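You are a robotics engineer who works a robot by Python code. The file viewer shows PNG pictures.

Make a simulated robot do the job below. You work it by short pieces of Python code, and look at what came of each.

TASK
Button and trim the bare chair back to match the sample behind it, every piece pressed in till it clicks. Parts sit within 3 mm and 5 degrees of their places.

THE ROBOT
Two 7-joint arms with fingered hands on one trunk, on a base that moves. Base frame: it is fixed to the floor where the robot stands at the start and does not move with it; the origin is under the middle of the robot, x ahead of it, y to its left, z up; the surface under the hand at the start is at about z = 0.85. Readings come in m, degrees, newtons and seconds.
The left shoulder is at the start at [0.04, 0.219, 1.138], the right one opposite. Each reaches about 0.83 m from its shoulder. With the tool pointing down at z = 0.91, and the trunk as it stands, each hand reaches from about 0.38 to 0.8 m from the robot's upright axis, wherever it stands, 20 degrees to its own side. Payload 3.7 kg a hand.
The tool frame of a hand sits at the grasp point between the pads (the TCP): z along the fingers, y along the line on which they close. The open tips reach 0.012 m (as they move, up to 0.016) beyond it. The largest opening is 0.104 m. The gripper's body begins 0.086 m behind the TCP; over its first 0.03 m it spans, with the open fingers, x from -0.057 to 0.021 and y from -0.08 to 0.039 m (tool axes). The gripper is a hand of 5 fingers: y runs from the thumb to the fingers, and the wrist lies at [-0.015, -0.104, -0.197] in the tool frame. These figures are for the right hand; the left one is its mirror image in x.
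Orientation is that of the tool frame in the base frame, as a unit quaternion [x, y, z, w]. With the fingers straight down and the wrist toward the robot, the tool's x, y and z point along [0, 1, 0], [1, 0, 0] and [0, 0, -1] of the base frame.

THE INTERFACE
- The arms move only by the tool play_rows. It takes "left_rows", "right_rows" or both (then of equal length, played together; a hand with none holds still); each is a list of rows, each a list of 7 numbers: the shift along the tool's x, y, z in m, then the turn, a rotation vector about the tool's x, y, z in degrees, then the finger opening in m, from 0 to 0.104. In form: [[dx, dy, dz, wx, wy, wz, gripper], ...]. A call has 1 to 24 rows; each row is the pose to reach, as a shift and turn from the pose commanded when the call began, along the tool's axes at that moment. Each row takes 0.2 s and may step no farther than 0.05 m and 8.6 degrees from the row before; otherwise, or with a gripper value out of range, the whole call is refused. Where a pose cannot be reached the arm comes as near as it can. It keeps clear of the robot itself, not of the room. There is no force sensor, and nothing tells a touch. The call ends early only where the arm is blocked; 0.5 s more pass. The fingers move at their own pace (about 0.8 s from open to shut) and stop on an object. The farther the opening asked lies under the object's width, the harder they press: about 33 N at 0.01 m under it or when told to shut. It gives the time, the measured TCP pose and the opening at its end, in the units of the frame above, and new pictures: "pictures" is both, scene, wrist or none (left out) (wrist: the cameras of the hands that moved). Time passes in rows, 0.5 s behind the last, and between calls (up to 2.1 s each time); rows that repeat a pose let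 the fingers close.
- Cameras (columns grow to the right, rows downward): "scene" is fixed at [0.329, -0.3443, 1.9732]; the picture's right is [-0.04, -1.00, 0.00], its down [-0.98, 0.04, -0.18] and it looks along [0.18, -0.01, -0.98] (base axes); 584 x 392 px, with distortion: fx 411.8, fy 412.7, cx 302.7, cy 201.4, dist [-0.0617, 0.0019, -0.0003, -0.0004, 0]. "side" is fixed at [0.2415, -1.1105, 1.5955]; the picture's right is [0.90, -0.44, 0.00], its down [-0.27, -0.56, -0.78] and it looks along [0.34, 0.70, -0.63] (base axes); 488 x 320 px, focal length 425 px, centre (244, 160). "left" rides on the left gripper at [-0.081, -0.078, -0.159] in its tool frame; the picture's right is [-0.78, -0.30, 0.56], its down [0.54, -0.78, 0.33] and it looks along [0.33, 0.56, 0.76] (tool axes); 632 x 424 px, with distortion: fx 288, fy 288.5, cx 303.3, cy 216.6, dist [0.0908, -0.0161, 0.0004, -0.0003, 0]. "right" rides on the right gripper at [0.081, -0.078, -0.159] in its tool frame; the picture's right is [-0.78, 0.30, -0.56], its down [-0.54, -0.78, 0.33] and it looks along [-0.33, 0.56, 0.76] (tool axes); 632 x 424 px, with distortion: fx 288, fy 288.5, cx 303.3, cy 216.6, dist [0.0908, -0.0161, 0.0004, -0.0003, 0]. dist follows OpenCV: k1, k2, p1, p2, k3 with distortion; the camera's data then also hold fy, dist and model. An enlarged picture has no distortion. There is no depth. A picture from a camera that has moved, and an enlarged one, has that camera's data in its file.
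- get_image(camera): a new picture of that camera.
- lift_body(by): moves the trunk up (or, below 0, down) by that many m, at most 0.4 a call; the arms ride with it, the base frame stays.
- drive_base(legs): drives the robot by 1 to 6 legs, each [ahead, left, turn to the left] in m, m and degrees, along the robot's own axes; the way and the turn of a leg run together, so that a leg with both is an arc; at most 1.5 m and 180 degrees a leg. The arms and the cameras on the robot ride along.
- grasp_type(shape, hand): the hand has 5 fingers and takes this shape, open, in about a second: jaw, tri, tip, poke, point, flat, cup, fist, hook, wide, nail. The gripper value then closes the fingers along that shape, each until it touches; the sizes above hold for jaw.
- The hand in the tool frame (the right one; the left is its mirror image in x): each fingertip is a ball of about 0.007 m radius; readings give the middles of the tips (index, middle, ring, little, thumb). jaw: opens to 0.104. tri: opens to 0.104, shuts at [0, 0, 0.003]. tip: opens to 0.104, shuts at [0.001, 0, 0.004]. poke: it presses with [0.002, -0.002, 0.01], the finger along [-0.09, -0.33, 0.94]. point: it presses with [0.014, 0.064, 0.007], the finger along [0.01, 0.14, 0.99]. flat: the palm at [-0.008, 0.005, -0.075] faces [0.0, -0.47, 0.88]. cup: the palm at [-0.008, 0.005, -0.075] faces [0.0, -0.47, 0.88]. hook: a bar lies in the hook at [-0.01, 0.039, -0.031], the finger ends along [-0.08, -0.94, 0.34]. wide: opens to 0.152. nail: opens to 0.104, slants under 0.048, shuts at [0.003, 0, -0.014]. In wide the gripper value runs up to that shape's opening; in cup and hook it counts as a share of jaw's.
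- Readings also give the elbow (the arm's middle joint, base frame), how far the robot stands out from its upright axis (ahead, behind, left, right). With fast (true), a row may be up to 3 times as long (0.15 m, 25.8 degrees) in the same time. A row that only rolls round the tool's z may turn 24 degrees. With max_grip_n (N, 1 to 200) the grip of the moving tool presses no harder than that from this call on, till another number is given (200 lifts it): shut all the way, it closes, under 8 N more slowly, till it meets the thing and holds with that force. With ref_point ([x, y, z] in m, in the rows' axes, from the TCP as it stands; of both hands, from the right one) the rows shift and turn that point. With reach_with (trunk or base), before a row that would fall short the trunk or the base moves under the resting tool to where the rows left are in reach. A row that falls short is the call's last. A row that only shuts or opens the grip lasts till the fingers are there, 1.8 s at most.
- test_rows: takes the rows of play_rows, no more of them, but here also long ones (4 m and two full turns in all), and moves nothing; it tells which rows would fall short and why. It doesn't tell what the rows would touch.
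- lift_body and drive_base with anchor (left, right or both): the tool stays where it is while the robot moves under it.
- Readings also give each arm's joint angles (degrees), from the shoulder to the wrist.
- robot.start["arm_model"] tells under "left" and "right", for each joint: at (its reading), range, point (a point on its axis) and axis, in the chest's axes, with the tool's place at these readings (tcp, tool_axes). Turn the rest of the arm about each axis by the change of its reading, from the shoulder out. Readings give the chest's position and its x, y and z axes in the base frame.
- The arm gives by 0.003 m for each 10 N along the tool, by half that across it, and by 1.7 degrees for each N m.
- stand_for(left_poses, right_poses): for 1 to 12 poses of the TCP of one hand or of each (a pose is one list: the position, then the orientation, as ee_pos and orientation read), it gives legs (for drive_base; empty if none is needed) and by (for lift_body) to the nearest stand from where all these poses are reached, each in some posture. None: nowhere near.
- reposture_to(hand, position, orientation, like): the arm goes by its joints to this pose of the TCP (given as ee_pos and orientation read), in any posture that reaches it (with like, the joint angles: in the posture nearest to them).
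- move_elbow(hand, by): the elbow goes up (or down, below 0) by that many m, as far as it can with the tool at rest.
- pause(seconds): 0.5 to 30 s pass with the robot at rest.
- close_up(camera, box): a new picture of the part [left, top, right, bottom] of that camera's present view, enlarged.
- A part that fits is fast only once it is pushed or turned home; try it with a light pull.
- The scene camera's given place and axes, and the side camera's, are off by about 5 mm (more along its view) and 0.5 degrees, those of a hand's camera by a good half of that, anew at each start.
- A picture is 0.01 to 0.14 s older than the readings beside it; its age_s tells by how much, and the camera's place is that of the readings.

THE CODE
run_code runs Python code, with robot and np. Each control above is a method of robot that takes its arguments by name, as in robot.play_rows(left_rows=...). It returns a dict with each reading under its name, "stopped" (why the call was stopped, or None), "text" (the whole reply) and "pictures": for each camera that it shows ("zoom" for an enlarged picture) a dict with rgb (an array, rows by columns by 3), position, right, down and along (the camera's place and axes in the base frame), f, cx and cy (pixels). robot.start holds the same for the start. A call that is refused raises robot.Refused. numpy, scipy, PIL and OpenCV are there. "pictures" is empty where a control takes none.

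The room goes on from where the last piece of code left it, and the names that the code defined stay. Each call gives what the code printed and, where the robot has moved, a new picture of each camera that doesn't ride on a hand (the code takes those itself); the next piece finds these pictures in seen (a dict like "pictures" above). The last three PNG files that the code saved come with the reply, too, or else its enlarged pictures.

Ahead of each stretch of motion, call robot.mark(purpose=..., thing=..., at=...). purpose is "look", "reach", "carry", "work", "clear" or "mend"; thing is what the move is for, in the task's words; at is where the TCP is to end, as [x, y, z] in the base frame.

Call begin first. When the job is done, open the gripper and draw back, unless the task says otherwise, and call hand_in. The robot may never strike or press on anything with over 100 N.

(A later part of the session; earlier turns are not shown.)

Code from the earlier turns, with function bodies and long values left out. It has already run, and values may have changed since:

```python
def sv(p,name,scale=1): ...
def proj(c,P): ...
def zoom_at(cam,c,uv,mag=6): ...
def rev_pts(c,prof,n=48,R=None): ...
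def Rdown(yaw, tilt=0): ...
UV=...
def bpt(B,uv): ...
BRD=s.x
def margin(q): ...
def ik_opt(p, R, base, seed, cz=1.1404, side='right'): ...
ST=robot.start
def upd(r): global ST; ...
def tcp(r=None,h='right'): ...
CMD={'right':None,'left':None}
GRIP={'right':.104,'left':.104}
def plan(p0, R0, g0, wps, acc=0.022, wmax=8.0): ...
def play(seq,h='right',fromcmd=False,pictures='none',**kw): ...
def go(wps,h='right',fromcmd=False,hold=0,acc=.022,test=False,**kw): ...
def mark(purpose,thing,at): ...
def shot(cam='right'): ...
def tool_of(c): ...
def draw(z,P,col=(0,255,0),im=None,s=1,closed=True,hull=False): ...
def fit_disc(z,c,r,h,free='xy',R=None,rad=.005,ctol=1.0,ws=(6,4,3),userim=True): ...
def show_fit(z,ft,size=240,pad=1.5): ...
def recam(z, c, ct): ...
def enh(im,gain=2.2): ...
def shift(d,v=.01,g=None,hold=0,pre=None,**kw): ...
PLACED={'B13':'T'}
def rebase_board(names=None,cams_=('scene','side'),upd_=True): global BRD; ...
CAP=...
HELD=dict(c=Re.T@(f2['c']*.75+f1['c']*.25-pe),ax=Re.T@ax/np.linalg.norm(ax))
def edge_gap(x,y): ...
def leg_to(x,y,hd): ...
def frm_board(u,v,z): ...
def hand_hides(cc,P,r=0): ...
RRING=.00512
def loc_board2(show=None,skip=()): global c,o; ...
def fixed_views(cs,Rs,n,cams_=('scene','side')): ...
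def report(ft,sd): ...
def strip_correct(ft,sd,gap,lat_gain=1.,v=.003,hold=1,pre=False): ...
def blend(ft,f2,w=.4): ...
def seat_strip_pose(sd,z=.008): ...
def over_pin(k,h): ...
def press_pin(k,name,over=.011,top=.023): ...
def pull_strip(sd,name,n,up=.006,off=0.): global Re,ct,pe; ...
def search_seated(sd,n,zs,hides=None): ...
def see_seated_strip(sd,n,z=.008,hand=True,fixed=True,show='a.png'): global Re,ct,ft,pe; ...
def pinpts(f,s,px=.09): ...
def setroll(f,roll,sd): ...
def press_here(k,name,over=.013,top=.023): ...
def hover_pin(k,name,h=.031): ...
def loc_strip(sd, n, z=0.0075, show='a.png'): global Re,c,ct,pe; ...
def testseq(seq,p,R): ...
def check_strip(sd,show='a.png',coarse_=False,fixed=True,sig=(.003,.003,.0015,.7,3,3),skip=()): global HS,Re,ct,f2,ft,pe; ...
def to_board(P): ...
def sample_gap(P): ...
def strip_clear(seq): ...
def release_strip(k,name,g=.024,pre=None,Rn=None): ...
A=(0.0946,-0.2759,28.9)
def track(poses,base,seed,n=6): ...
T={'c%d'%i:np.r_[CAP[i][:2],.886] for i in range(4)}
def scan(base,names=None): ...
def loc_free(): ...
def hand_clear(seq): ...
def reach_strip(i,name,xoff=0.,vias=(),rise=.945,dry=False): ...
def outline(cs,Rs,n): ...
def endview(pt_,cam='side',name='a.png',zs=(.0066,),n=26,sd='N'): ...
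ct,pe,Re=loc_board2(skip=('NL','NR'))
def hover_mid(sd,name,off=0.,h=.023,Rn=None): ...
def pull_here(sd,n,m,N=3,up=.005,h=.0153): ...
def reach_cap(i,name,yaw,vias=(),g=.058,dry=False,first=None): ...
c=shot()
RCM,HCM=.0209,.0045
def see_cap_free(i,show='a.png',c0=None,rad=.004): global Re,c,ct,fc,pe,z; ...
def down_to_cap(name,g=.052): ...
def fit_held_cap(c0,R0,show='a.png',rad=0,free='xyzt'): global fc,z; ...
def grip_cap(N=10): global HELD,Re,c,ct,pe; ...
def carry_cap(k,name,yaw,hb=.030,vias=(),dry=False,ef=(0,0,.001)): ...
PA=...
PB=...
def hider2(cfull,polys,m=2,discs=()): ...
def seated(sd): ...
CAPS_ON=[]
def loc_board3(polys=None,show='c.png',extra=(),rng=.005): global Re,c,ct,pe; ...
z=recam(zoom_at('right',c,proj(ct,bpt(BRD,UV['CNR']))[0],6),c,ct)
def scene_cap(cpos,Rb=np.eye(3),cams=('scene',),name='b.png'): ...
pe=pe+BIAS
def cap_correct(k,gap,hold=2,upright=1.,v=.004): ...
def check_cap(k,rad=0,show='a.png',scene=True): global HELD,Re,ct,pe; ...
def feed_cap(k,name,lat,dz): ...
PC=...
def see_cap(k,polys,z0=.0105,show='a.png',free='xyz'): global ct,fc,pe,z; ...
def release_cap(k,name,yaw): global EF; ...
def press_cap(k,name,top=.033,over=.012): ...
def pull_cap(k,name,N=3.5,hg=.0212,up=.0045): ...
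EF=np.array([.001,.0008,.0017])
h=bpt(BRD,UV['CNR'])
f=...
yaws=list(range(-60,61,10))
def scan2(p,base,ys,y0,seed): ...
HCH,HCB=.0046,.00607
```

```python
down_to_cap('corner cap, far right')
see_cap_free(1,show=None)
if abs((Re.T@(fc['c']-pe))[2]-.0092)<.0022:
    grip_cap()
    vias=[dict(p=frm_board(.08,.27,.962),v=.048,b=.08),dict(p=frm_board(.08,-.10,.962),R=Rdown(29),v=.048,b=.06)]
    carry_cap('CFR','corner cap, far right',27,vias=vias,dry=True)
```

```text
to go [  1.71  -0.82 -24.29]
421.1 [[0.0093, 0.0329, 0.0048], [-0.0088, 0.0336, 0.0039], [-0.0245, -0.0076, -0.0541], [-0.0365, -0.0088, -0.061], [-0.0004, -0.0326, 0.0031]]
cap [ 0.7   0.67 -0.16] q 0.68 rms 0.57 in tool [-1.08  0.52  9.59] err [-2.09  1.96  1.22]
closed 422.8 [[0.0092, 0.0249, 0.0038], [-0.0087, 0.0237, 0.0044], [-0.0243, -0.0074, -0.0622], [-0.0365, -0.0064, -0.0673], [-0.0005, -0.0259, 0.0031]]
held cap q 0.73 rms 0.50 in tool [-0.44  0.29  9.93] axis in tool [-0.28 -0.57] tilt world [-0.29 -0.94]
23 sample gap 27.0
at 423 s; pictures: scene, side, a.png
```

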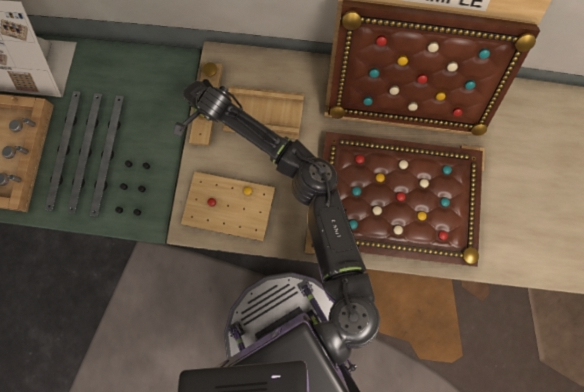

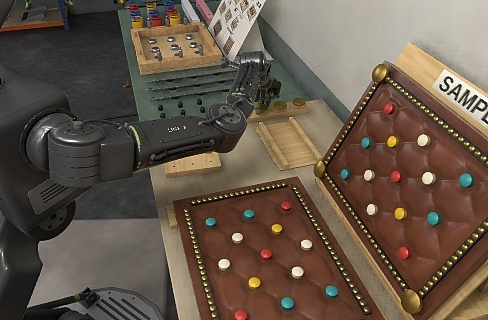

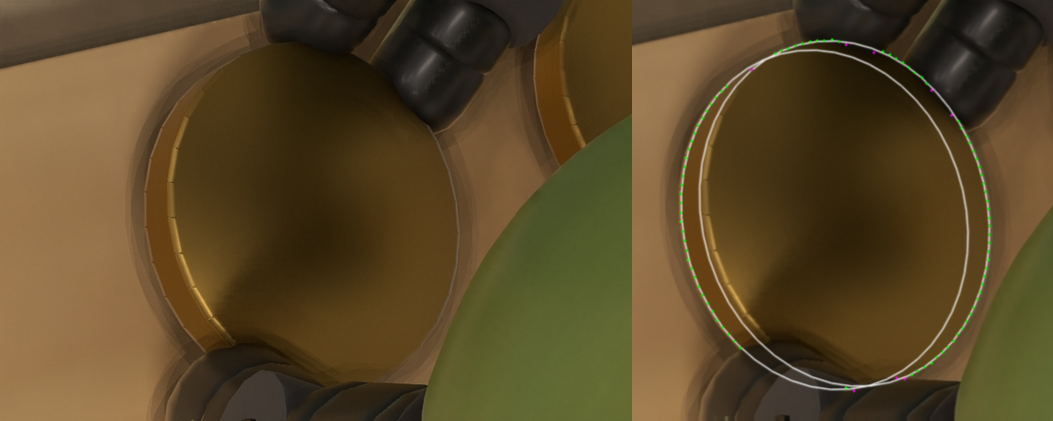

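```python
HCM=HCB; HELD['c']=HELD['c']+[0,0,.0007]; CPIN=.022; BIAS=np.zeros(3)
carry_cap('CFR','corner cap, far right',27,vias=vias,hb=.029)
check_cap('CFR',rad=.002,scene=('scene','side'))
h=bpt(BRD,UV['CFR']); z=recam(zoom_at('right',c,proj(ct,h)[0],6),c,ct); im=enh(z['rgb']).astype(np.uint8)
im2=draw(z,rev_pts(h,[(RRING,0)]),(0,255,0),im.copy()); sv(np.hstack([im[110:310,220:420],im2[110:310,220:420]]),'a.png',2.6)
```

```text
23 sample gap 27.0
t 428.7 [81.1, 113.9, -90.6, 63.3, 127.9, -61.6, -58.9] [[0.0092, 0.0249, 0.0038], [-0.0087, 0.0237, 0.0044], [-0.0251, -0.0051, -0.0651], [-0.0367, -0.0062, -0.0704], [-0.0005, -0.0259, 0.0031]] None
strip pts 443 inl 0.80 camcorr [ 1.4  0.  -0.9] [0.01 0.01 0.1 ] err [ 1.28  1.53 -0.59]
held cap q 0.76 rms 0.46 in tool [-0.86  0.4  11.36] axis in tool [-1.03  0.25] tilt world [ 0.92 -0.53]
moved in hand [-0.42  0.12  0.73] [-0.74  0.82]
disc-hole [ 1.6   1.25 26.68] tip-hole [1.24 1.46 4.69] tcp z 38.0
at 429 s; pictures: scene, side, c.png, b.png, a.png
```

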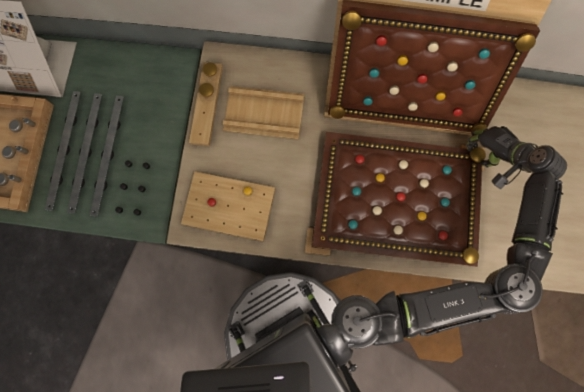

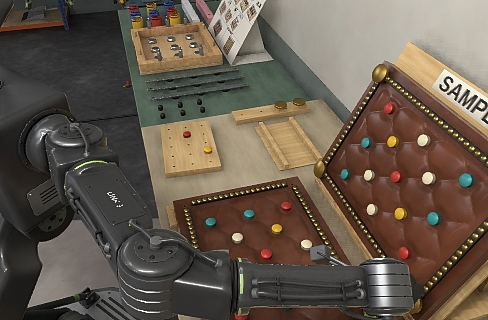

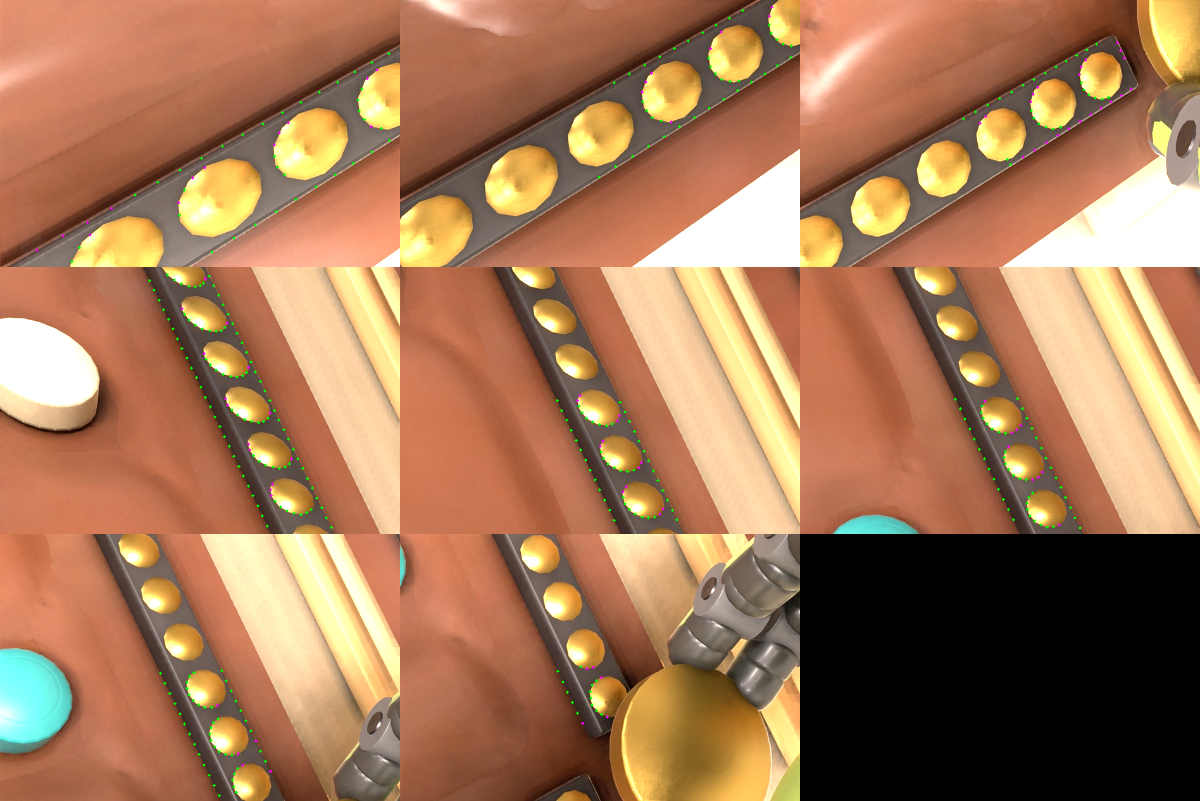

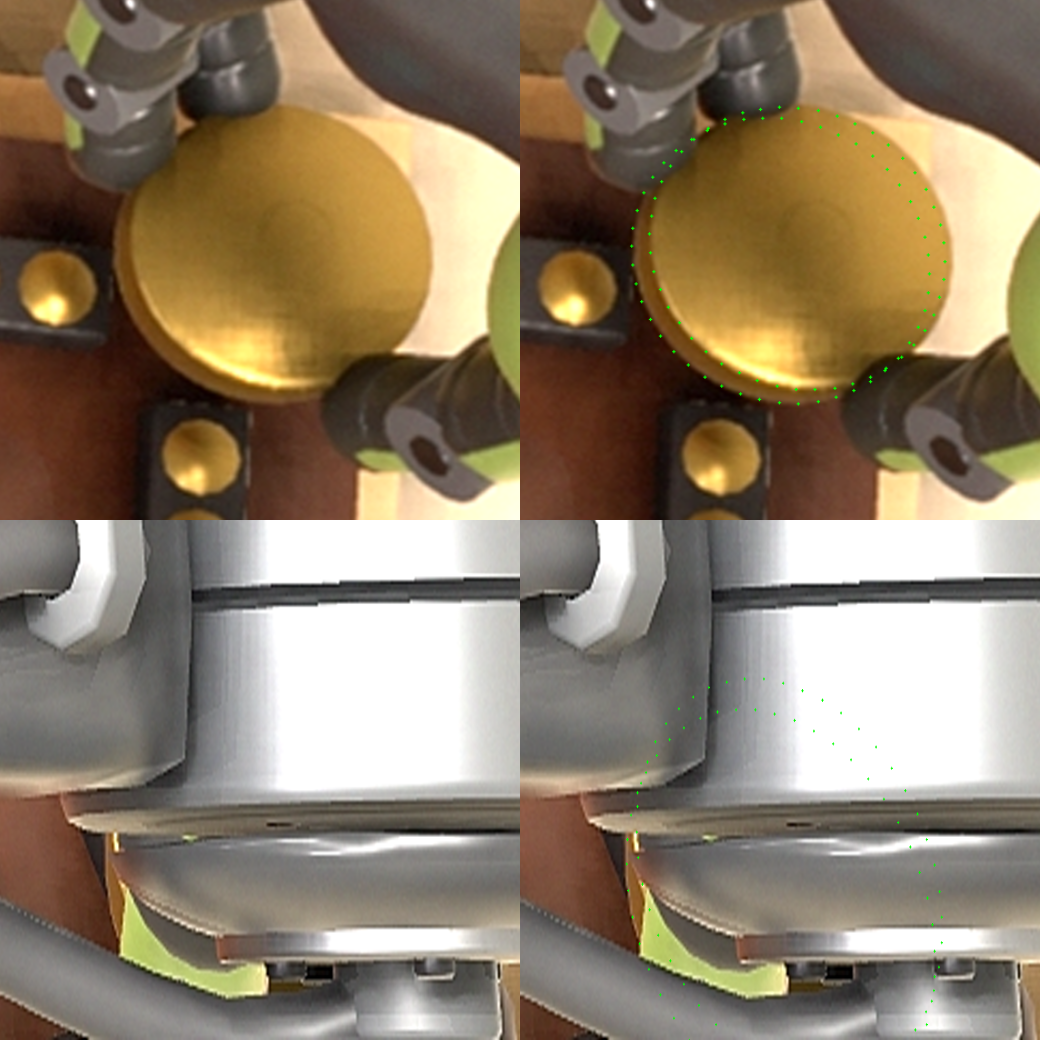

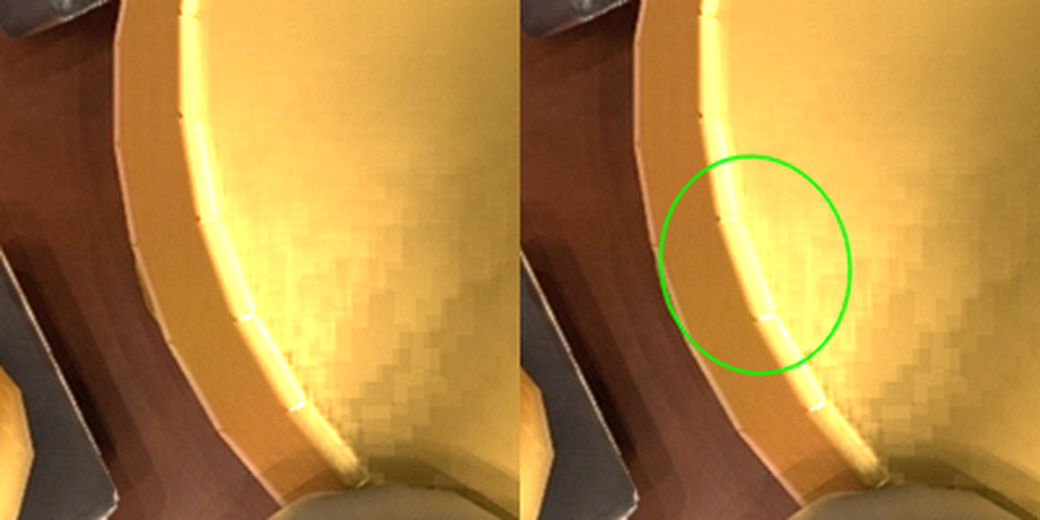

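```python
pe=pe+[0,-.0003,0]
cap_correct('CFR',.0015,upright=.5)
check_cap('CFR')
```

```text
move [-1.51 -1.   -3.19]
t 429.6
strip pts 415 inl 0.77 camcorr [-0.5  0.5  0.4] [-0.09  0.06  0.01] err [1.05 2.09 1.01]
held cap q 0.75 rms 0.41 in tool [-0.81  0.36 11.26] axis in tool [-1.09  0.28] tilt world [0.56 0.07]
moved in hand [ 0.05 -0.04 -0.1 ] [-0.06  0.03]
disc-hole [-0.12  0.71 25.2 ] tip-hole [-0.33  0.68  3.2 ] tcp z 36.4
at 430 s; pictures: scene, side, c.png, a.png, b.png
```

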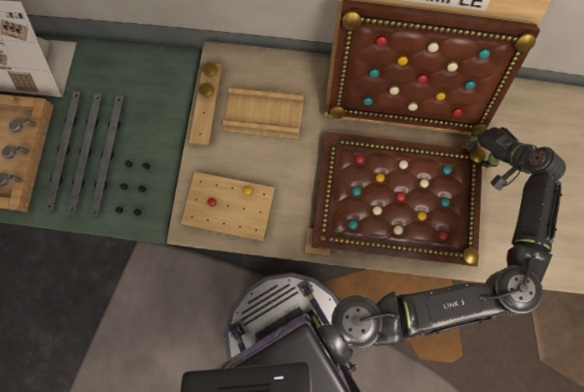

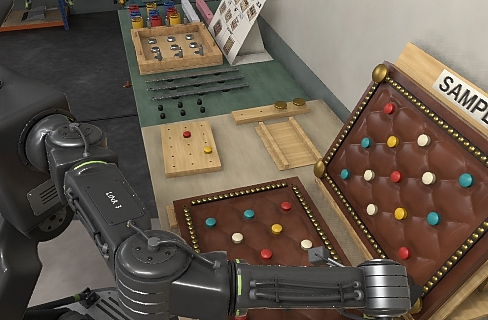

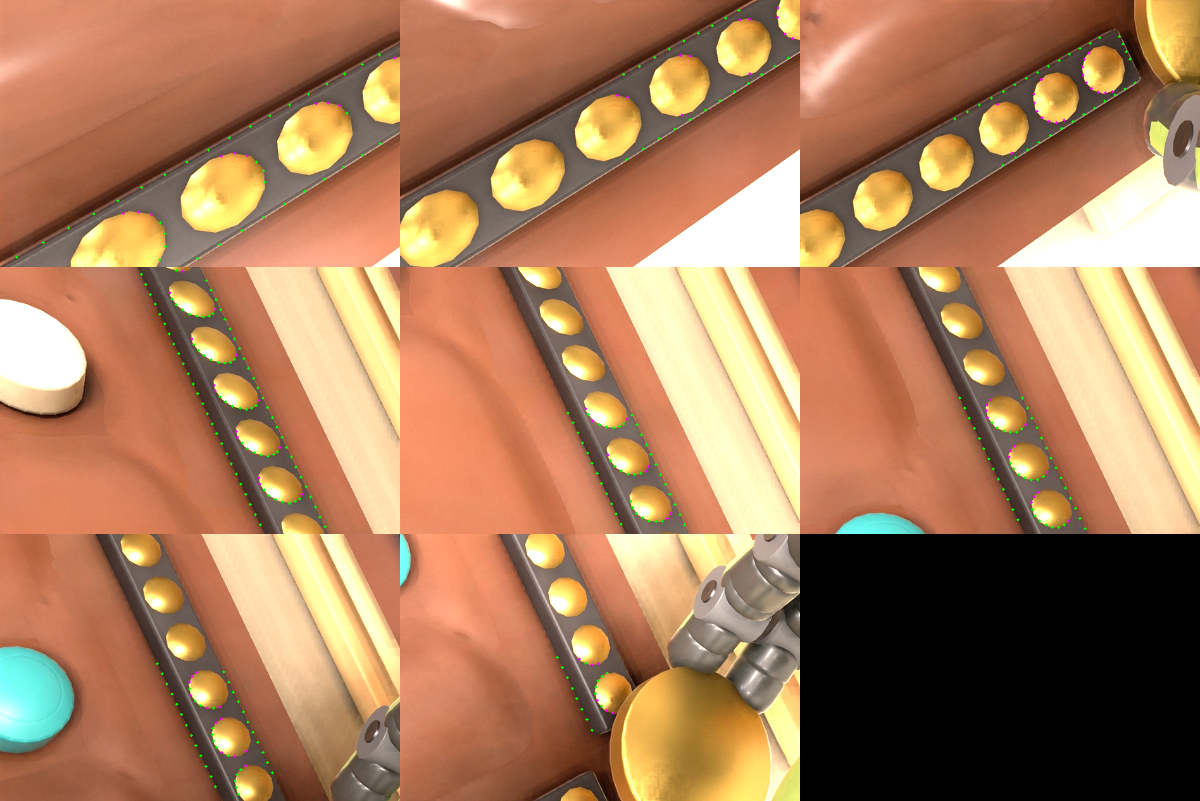

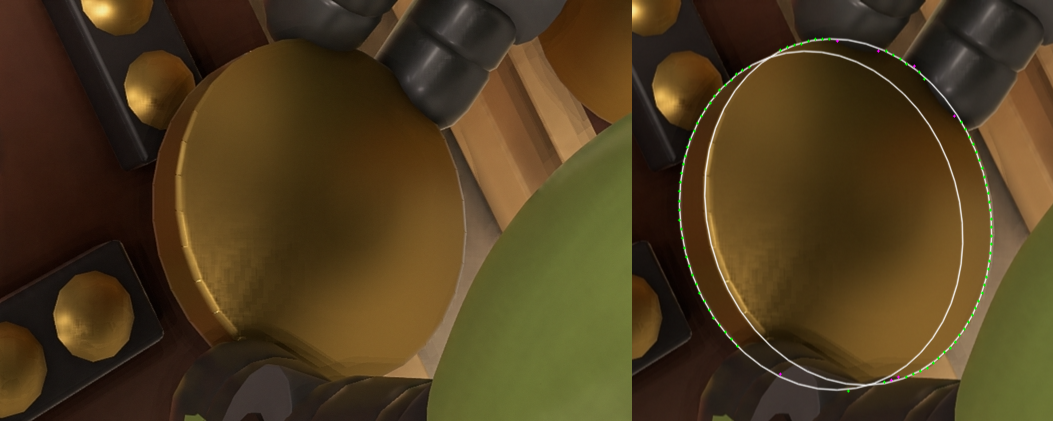

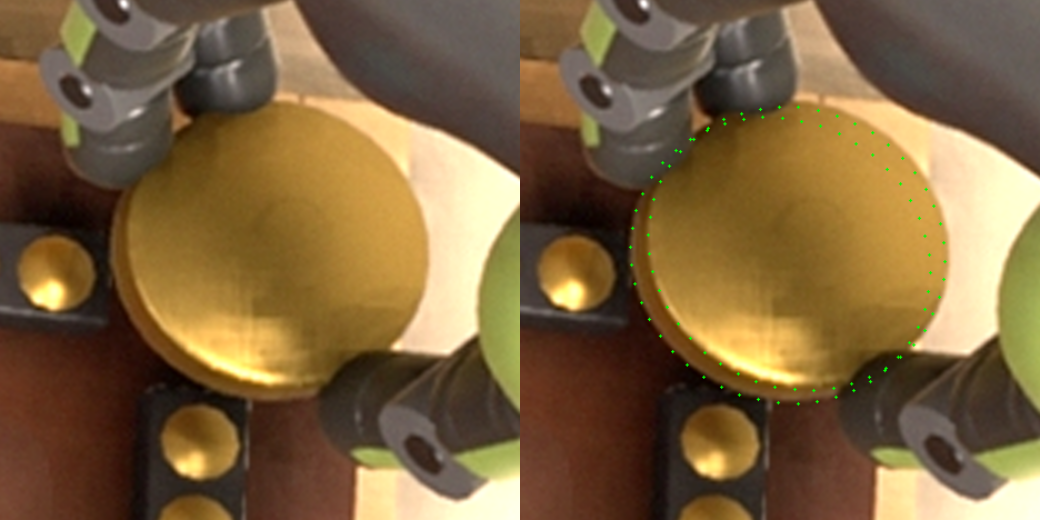

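```python
feed_cap('CFR','corner cap, far right',[0,-.0006],.0112)
check_cap('CFR')
```

```text
t 431.1
strip pts 417 inl 0.80 camcorr [ 1.4 -0.4  0.3] [ 0.05 -0.02  0.09] err [0.78 1.78 2.39]
held cap q 0.75 rms 0.45 in tool [-0.92  0.57 11.47] axis in tool [-1.28  0.35] tilt world [ 0.65 -0.27]
moved in hand [-0.1   0.21  0.21] [-0.19  0.06]
disc-hole [-0.14 -0.17 15.17] tip-hole [-0.39 -0.06 -6.83] tcp z 26.6
at 431 s; pictures: scene, side, c.png, a.png, b.png
```

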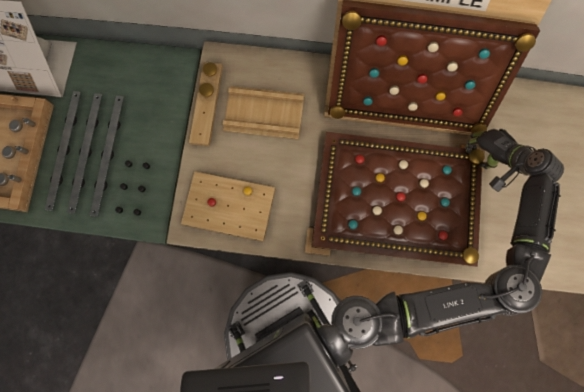

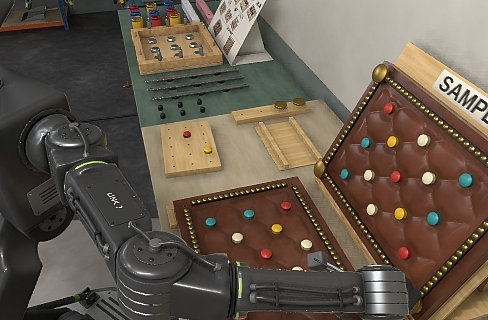

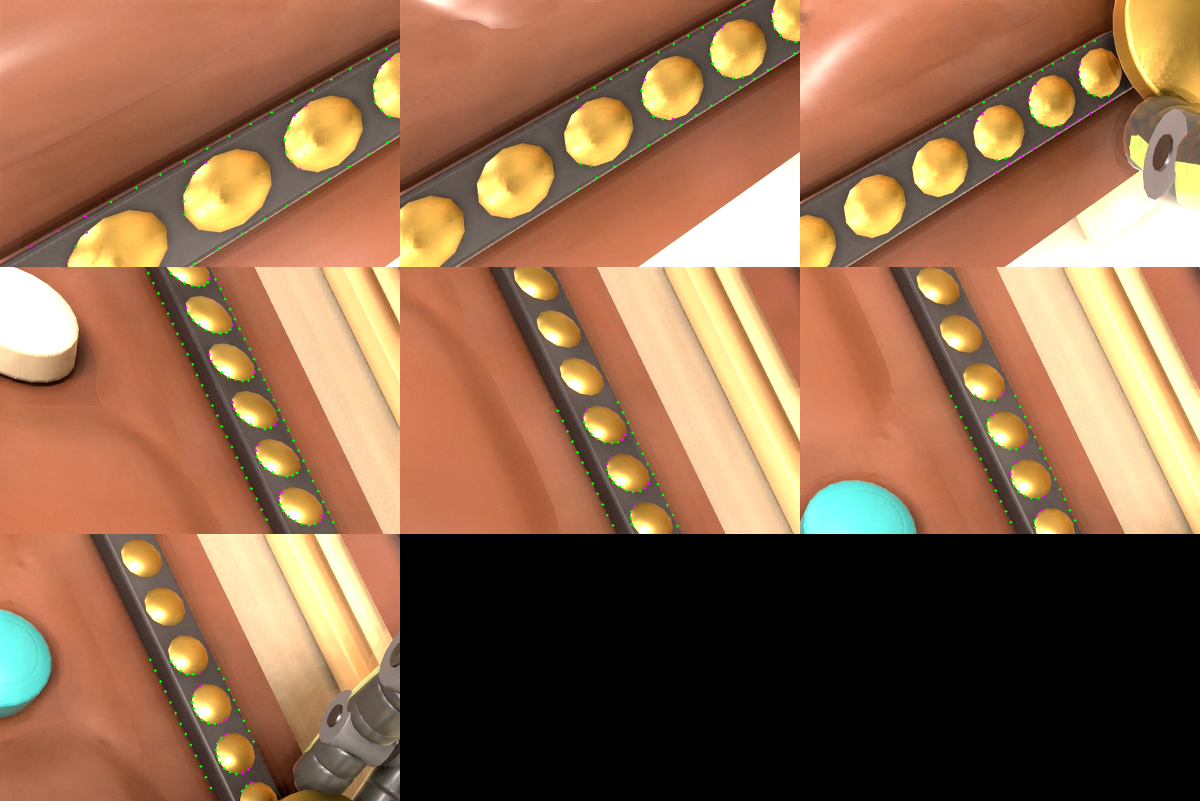

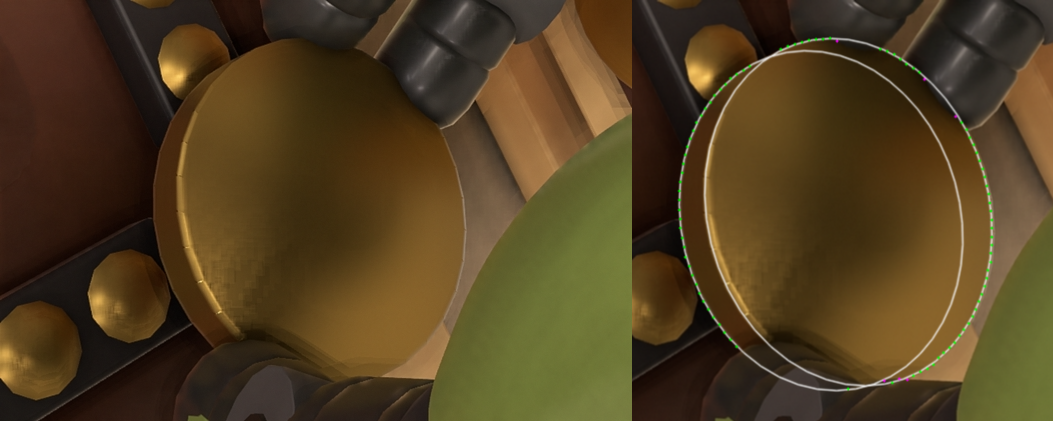

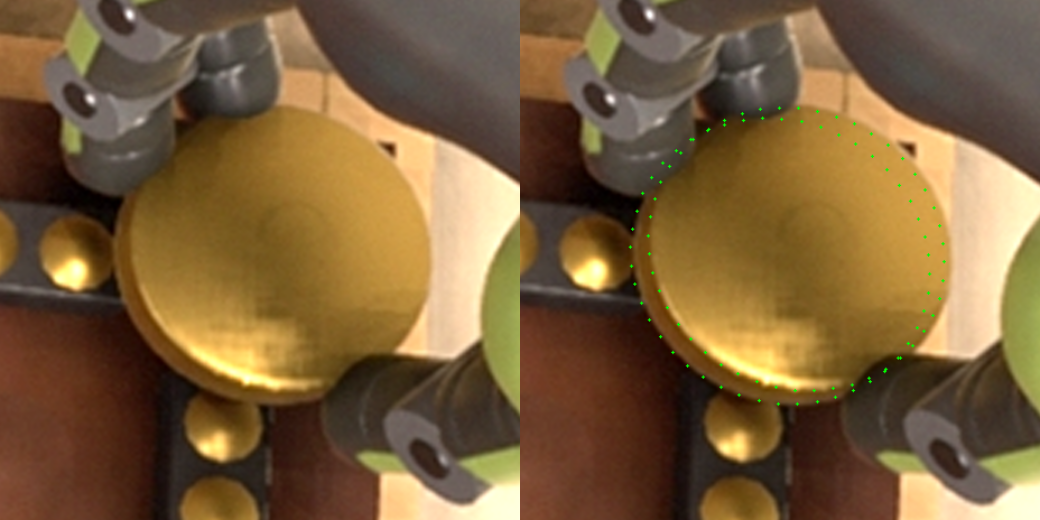

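```python
def release_cap(k,name,yaw):
    global EF
    p,R=CMD['right']; EF=pe-p; Rn=Rdown(yaw); h=bpt(BRD,UV[k]); at=lambda zz: h+[0,0,zz]-EF-Rn@np.array([0,.0005,0])
    mark('work',name+': press home',h+[0,0,.04])
    seq=[(p,R,.054)]*2+plan(p,R,.054,[dict(p=at(.044),R=Rn,g=.048,v=.012)])+[(at(.0455),Rn,.022),(at(.044),Rn,0.),(at(.041),Rn,0.),(at(.041),Rn,0.)]
    r=play(seq,fromcmd=True,max_grip_n=15); print('t',r['time_s'],r['right_fingertips'])
release_cap('CFR','corner cap, far right',27)
see_cap('CFR',[PC],z0=.0115,show=None)
if np.linalg.norm((fc['c']-bpt(BRD,UV['CFR']))[:2])<.0025:
    press_cap('CFR','corner cap, far right',top=.0345,over=.0125)
    see_cap('CFR',[PC],z0=.010)
```

```text
t 433.8 [[0.0093, 0.0086, 0.0055], [-0.0084, 0.0114, 0.0038], [-0.0252, -0.0076, -0.0542], [-0.0362, -0.0086, -0.0622], [0.0002, -0.0158, 0.0024]]
strip pts 425 inl 0.76 camcorr [ 0.5  1.  -0.9] [-0.06  0.03 -0.03] err [-0.43  2.47  2.88]
cap q 0.57 rms 0.61 disc-hole [-0.44 -0.14 10.67] on axis [-0.09 -0.26 10.05] tcp-hole [-1.7  0.5 41.5]
pressed 435.9 [[0.0076, 0.0017, 0.004], [-0.0083, 0.0015, 0.0033], [-0.025, -0.0069, -0.0651], [-0.0364, -0.0052, -0.0698], [0.0002, -0.0047, 0.0018]]
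strip pts 434 inl 0.81 camcorr [-0.6  1.4 -1. ] [0.1  0.06 0.05] err [ 0.2   4.19 15.39]
cap q 0.61 rms 0.47 disc-hole [-0.1   0.39 10.13] on axis [0.11 0.32 9.77] tcp-hole [ 0.2  1.5 34.5]
at 436 s; pictures: scene, side, c.png, a.png
```

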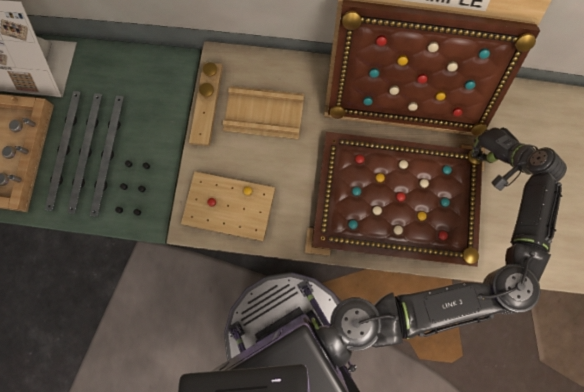

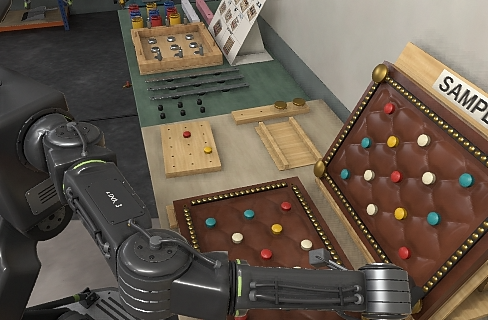

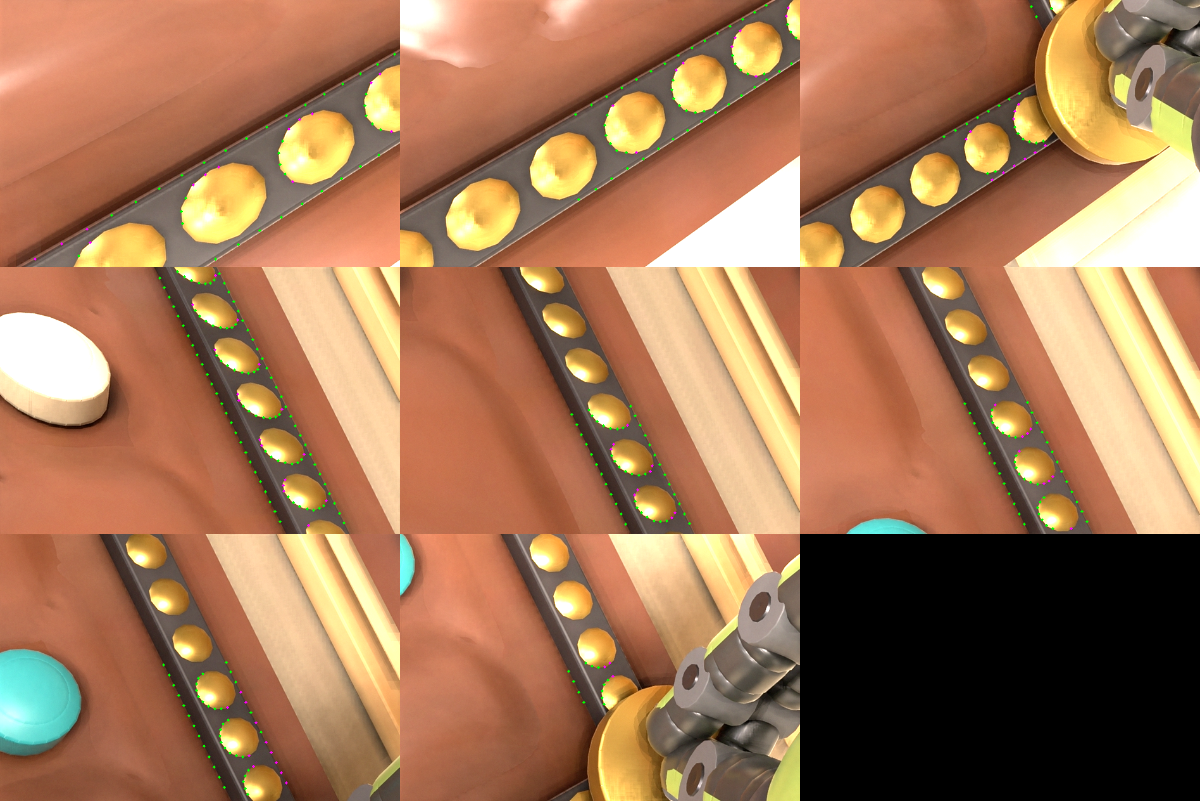

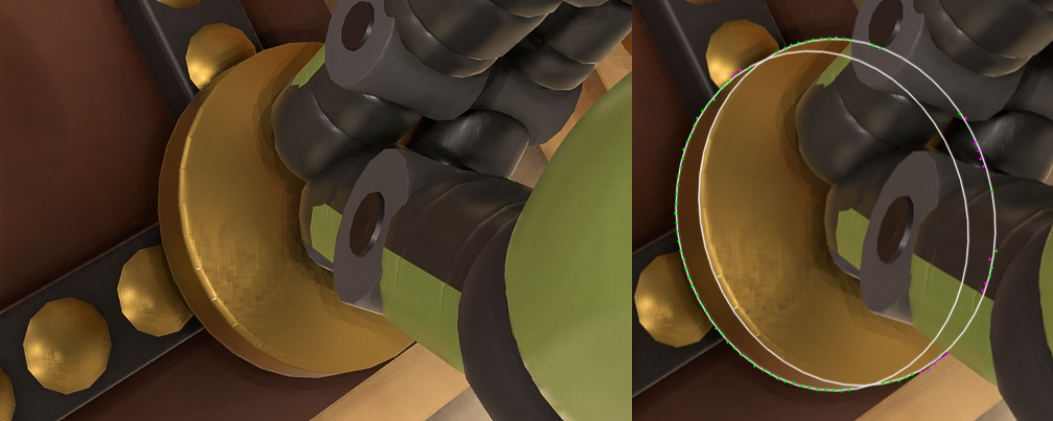

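```python
EF=np.array([0,.0025,.0025])
pull_cap('CFR','corner cap, far right')
```

```text
gripped 440.2 [[0.0096, 0.0268, 0.0031], [-0.0095, 0.0242, 0.0041], [-0.0002, -0.0265, 0.003]]
strip pts 408 inl 0.78 camcorr [ 1.5  0.2 -0.1] [0.01 0.01 0.15] err [0.4  1.38 0.55]
cap q 0.78 rms 0.70 disc-hole [0.27 0.18 9.28] on axis [0.08 0.24 9.58] tcp-hole [-0.2 -2.5 19.3]
pulled 441.4 [[0.0096, 0.0268, 0.0031], [-0.0095, 0.0242, 0.0041], [0.0004, -0.0245, 0.0033]]
strip pts 379 inl 0.75 camcorr [ 0.2  0.4 -0.9] [-0.12  0.04  0.  ] err [-0.57  1.5   0.52]
cap q 0.69 rms 0.67 disc-hole [-0.53  0.14 10.05] on axis [-0.01 -0.02  9.21] tcp-hole [-1.2 -2.3 23.7]
at 441 s; pictures: scene, side, c.png, a.png
```

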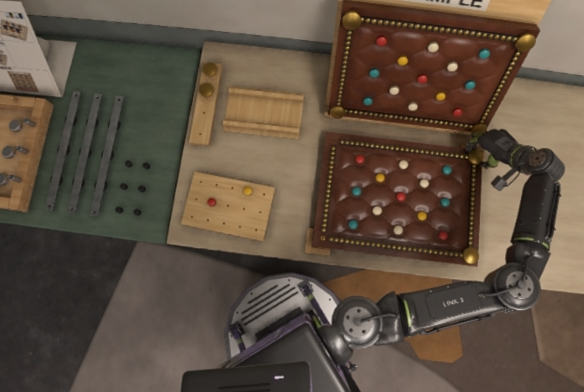

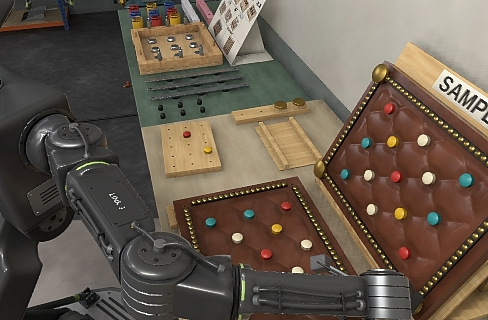

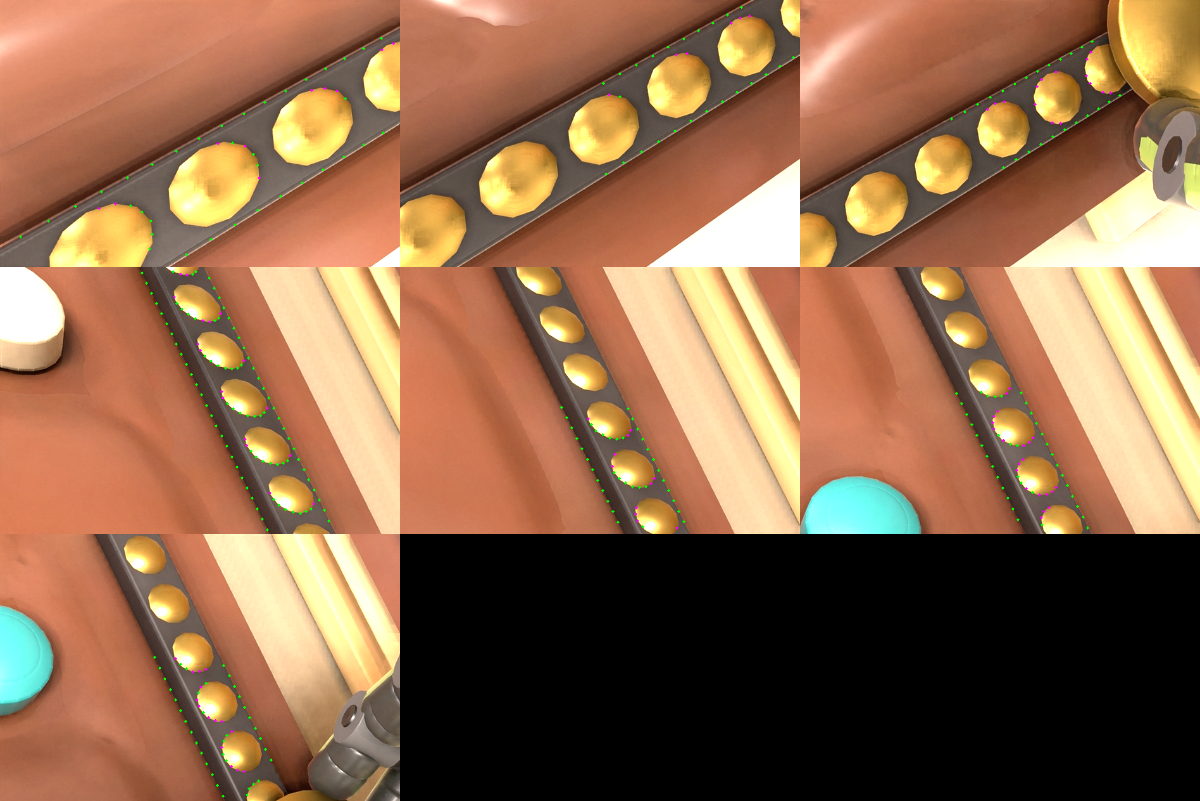

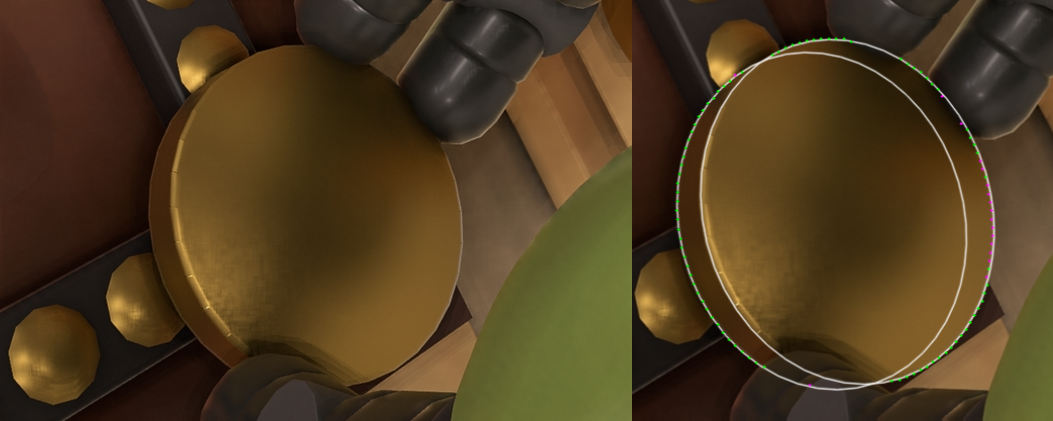

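```python
CAPS_ON.append('CFR'); PLACED['CFR']='C'
res=[]
for y in (-.20,-.17,-.14,-.11,-.08):
    x=0.433-(0.287+(0.02-y)*.149)/.989
    for hd in (10,15,20,25,30,35):
        base=(x,y,hd); ms=[]
        for k,ps,seed in (('c2',35,[77,20,-64,49,56,-62,18]),('c3',25,[77,15,-64,30,56,-62,18]),('CFL',36,[70,100,-75,100,100,-55,-20]),('CNL',130,[60,110,-70,125,120,-80,-90])):
            q,err,el=ik_opt(T[k],Rdown(ps),base,seed); ms.append(int(margin(q)) if err<2 else -1)
        res.append((min(ms),round(x,3),y,hd,ms))
for r_ in sorted(res,reverse=True)[:10]: print(r_)
print(ST['robot x, y, heading'],tcp(None,'left')[0])
```

```text
(22, 0.128, -0.08, 25, [53, 24, 42, 22])
(18, 0.123, -0.11, 30, [51, 31, 36, 18])
(17, 0.128, -0.08, 30, [49, 38, 35, 17])
(15, 0.119, -0.14, 30, [54, 19, 38, 15])
(14, 0.119, -0.14, 35, [50, 35, 31, 14])
(11, 0.123, -0.11, 35, [47, 42, 28, 11])
(11, 0.114, -0.17, 35, [53, 25, 33, 11])
(9, 0.128, -0.08, 35, [50, 47, 27, 9])
(6, 0.123, -0.11, 25, [52, 6, 44, 19])
(-1, 0.128, -0.08, 20, [49, -1, 50, 23])
[0.0947, -0.276, 28.9] [0.2813 0.2866 1.1731]
at 441 s; pictures: none, as the robot has not moved
```

```python
p,R=CMD['right']; up=p.copy(); up[2]=.955
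wps=[dict(p=p+[0,0,.003],g=.054,v=.003,b=.0015),dict(p=up,v=.02,b=.02),dict(p=frm_board(.08,.03,.975),R=Rdown(33),g=.058,v=.048)]
seq=plan(p,R,0.,wps); print(hand_clear(seq).min()); testseq(seq,p,R)
mark('clear','corner cap, far right',wps[-1]['p']); r=go(wps,fromcmd=True,max_grip_n=8)
leg=leg_to(0.124,-0.10,28.9); print(leg,edge_gap(.124,-.10))
mark('reach','corner cap, near left',frm_board(.08,.21,.975))
r=upd(robot.drive_base(legs=[leg])); print(r['time_s'],r['stopped'],r['robot x, y, heading'])
p1,R1=tool_of(shot()); p2,R2=tcp(); CMD['right']=((p1+p2)/2,R2); print(to_board(CMD['right'][0]),(p1-p2)*1000)
```

```text
0.022395388975950083
[0.11070881009398092, 0.1399215829226316, 0.0] 0.287721
446.1 None [0.1227, -0.1004, 29.6]
[[0.07952834 0.21101553 0.9765969 ]] [-0.57291158  0.16683166  0.19380248]
at 446 s; pictures: scene, side
```

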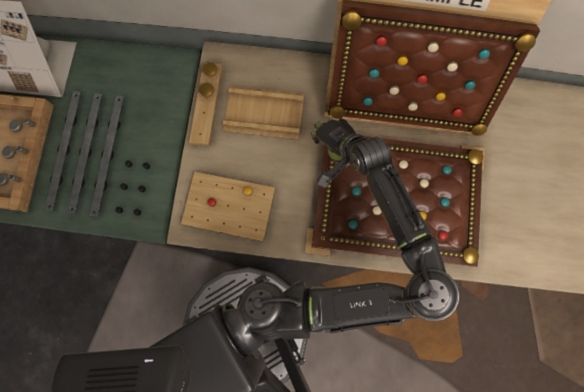

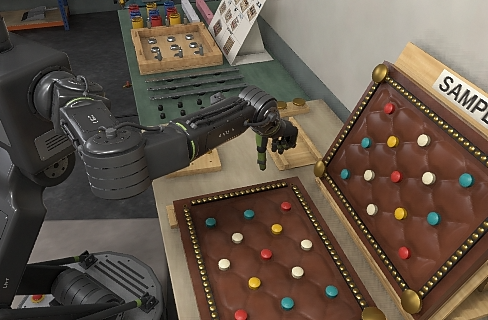

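```python
def reach_cap2(i,name,yaw,pre):
    R=Rdown(yaw); p,R0=CMD['right']; tgt=CAP[i]+[0,0,.0025]
    wps=[dict(v) for v in pre]+[dict(p=tgt+[0,0,.07],R=R,g=.058,v=.048,b=.03),dict(p=tgt+[0,0,.03],v=.012)]
    seq=plan(p,R0,GRIP['right'],wps); g_=hand_clear(seq).min(); print(len(seq),'sample gap',g_); assert g_>.018; testseq(seq,p,R0)
    mark('reach',name,tgt+[0,0,.03])
    r=go(wps,fromcmd=True,hold=1,max_grip_n=8); print('t',r['time_s'],r['right_joint angles'],r['right_fingertips'])
reach_cap2(2,'corner cap, near left',50,[])
HCM=HCH; see_cap_free(2,rad=.008)
sv(c['rgb'],'b.png',1.2)
```

```text
12 sample gap 0.07482223913312673
t 449.7 [71.7, 44.3, -58.0, 57.5, 77.3, -62.3, -14.3] [[0.0082, 0.0354, 0.0035], [-0.0088, 0.0362, 0.003], [-0.0256, -0.0066, -0.0568], [-0.0354, -0.0071, -0.062], [0.0001, -0.0375, 0.0027]]
cap [-0.92 -0.1   0.32] q 0.74 rms 0.49 in tool [-0.88 -0.83 34.04] err [-1.11  1.03  1.86]
at 450 s; pictures: scene, side, a.png, b.png
```

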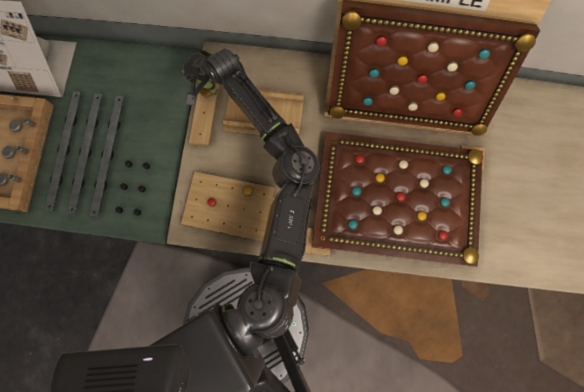

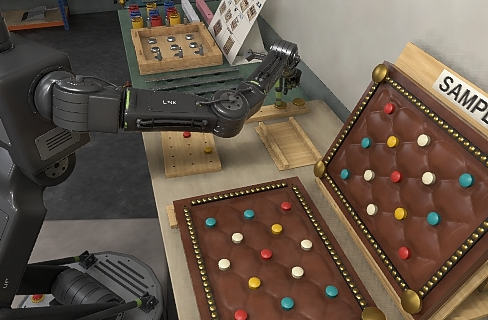

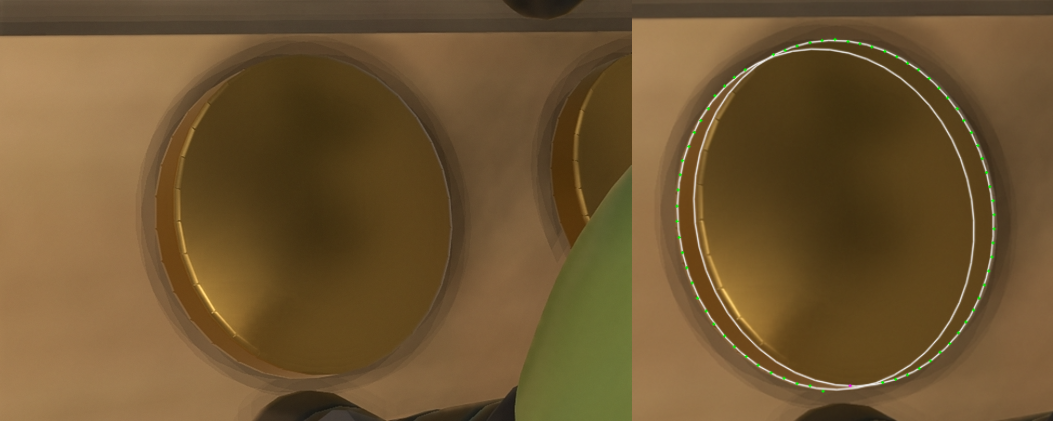

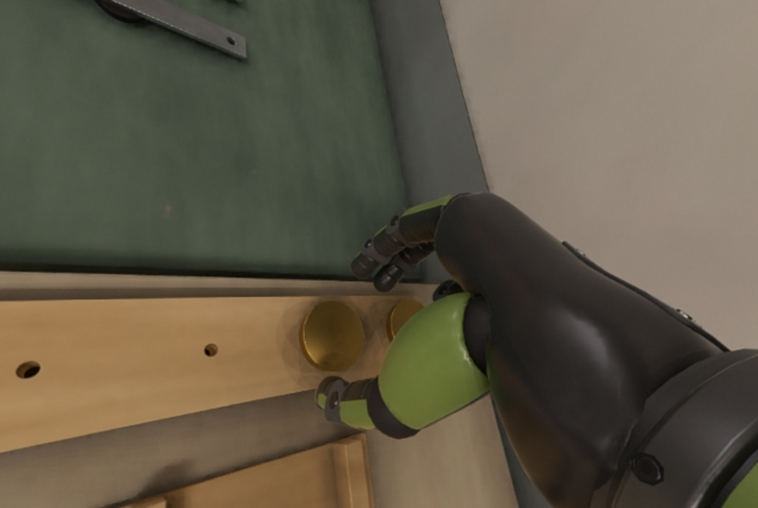

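```python
_=rebase_board(upd_=False)
CZ=.0088
down_to_cap('corner cap, near left')
see_cap_free(2,show=None)
assert abs((Re.T@(fc['c']-pe))[2]-.009)<.0022
grip_cap()
assert np.linalg.norm(HELD['c']-[0,0,.0095])<.004 and np.degrees(np.linalg.norm(HELD['ax'][:2]))<4
HCM=HCB; HELD['c']=HELD['c']+[0,0,.0012]
carry_cap('CNL','corner cap, near left',126,hb=.029)
check_cap('CNL',rad=.002,scene=('scene','side'))
h=bpt(BRD,UV['CNL']); z=recam(zoom_at('right',c,proj(ct,h)[0],6),c,ct); im=enh(z['rgb']).astype(np.uint8)
im2=draw(z,rev_pts(h,[(RRING,0)]),(0,255,0),im.copy()); sv(np.hstack([im[110:310,220:420],im2[110:310,220:420]]),'a.png',2.6)
```

```text
board n 4 shift from start mm [-1.78 -0.01] deg -0.077 rms mm 0.16
to go [  0.29  -1.48 -25.24]
451.1 [[0.0088, 0.0326, 0.0038], [-0.0102, 0.0331, 0.0035], [-0.0253, -0.0077, -0.0557], [-0.0354, -0.0071, -0.062], [0.0006, -0.0337, 0.0032]]
cap [-0.65  0.35  0.57] q 0.74 rms 0.65 in tool [1.47 1.11 8.43] err [-0.53  0.01  1.74]
closed 452.8 [[0.0091, 0.0243, 0.0043], [-0.0096, 0.0245, 0.0047], [-0.0249, -0.0068, -0.0616], [-0.0366, -0.008, -0.0666], [-0.0001, -0.0266, 0.0033]]
held cap q 0.82 rms 0.54 in tool [1.3  0.39 9.31] axis in tool [ 0.02 -1.01] tilt world [-0.67 -0.95]
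18 sample gap 155.0
t 458.0 [62.1, 130.0, -80.6, 125.5, 133.5, -80.1, -110.4] [[0.0086, 0.0245, 0.0035], [-0.0091, 0.0224, 0.0042], [-0.0247, -0.0031, -0.0644], [-0.0365, -0.0054, -0.0711], [-0.0002, -0.0258, 0.003]] None
strip pts 167 inl 0.79 camcorr [-0.6 -1.9 -0.8] [-0.08  0.04  0.02] err [ 1.01 -3.47  2.78]
held cap q 0.79 rms 0.43 in tool [ 1.16  0.26 10.52] axis in tool [0.27 0.13] tilt world [-0.59  0.87]
moved in hand [-0.15 -0.14  0.01] [0.25 1.14]
disc-hole [ 1.15 -3.51 30.78] tip-hole [ 1.38 -3.84  8.78] tcp z 41.3
at 458 s; pictures: scene, side, c.png, b.png, a.png
```

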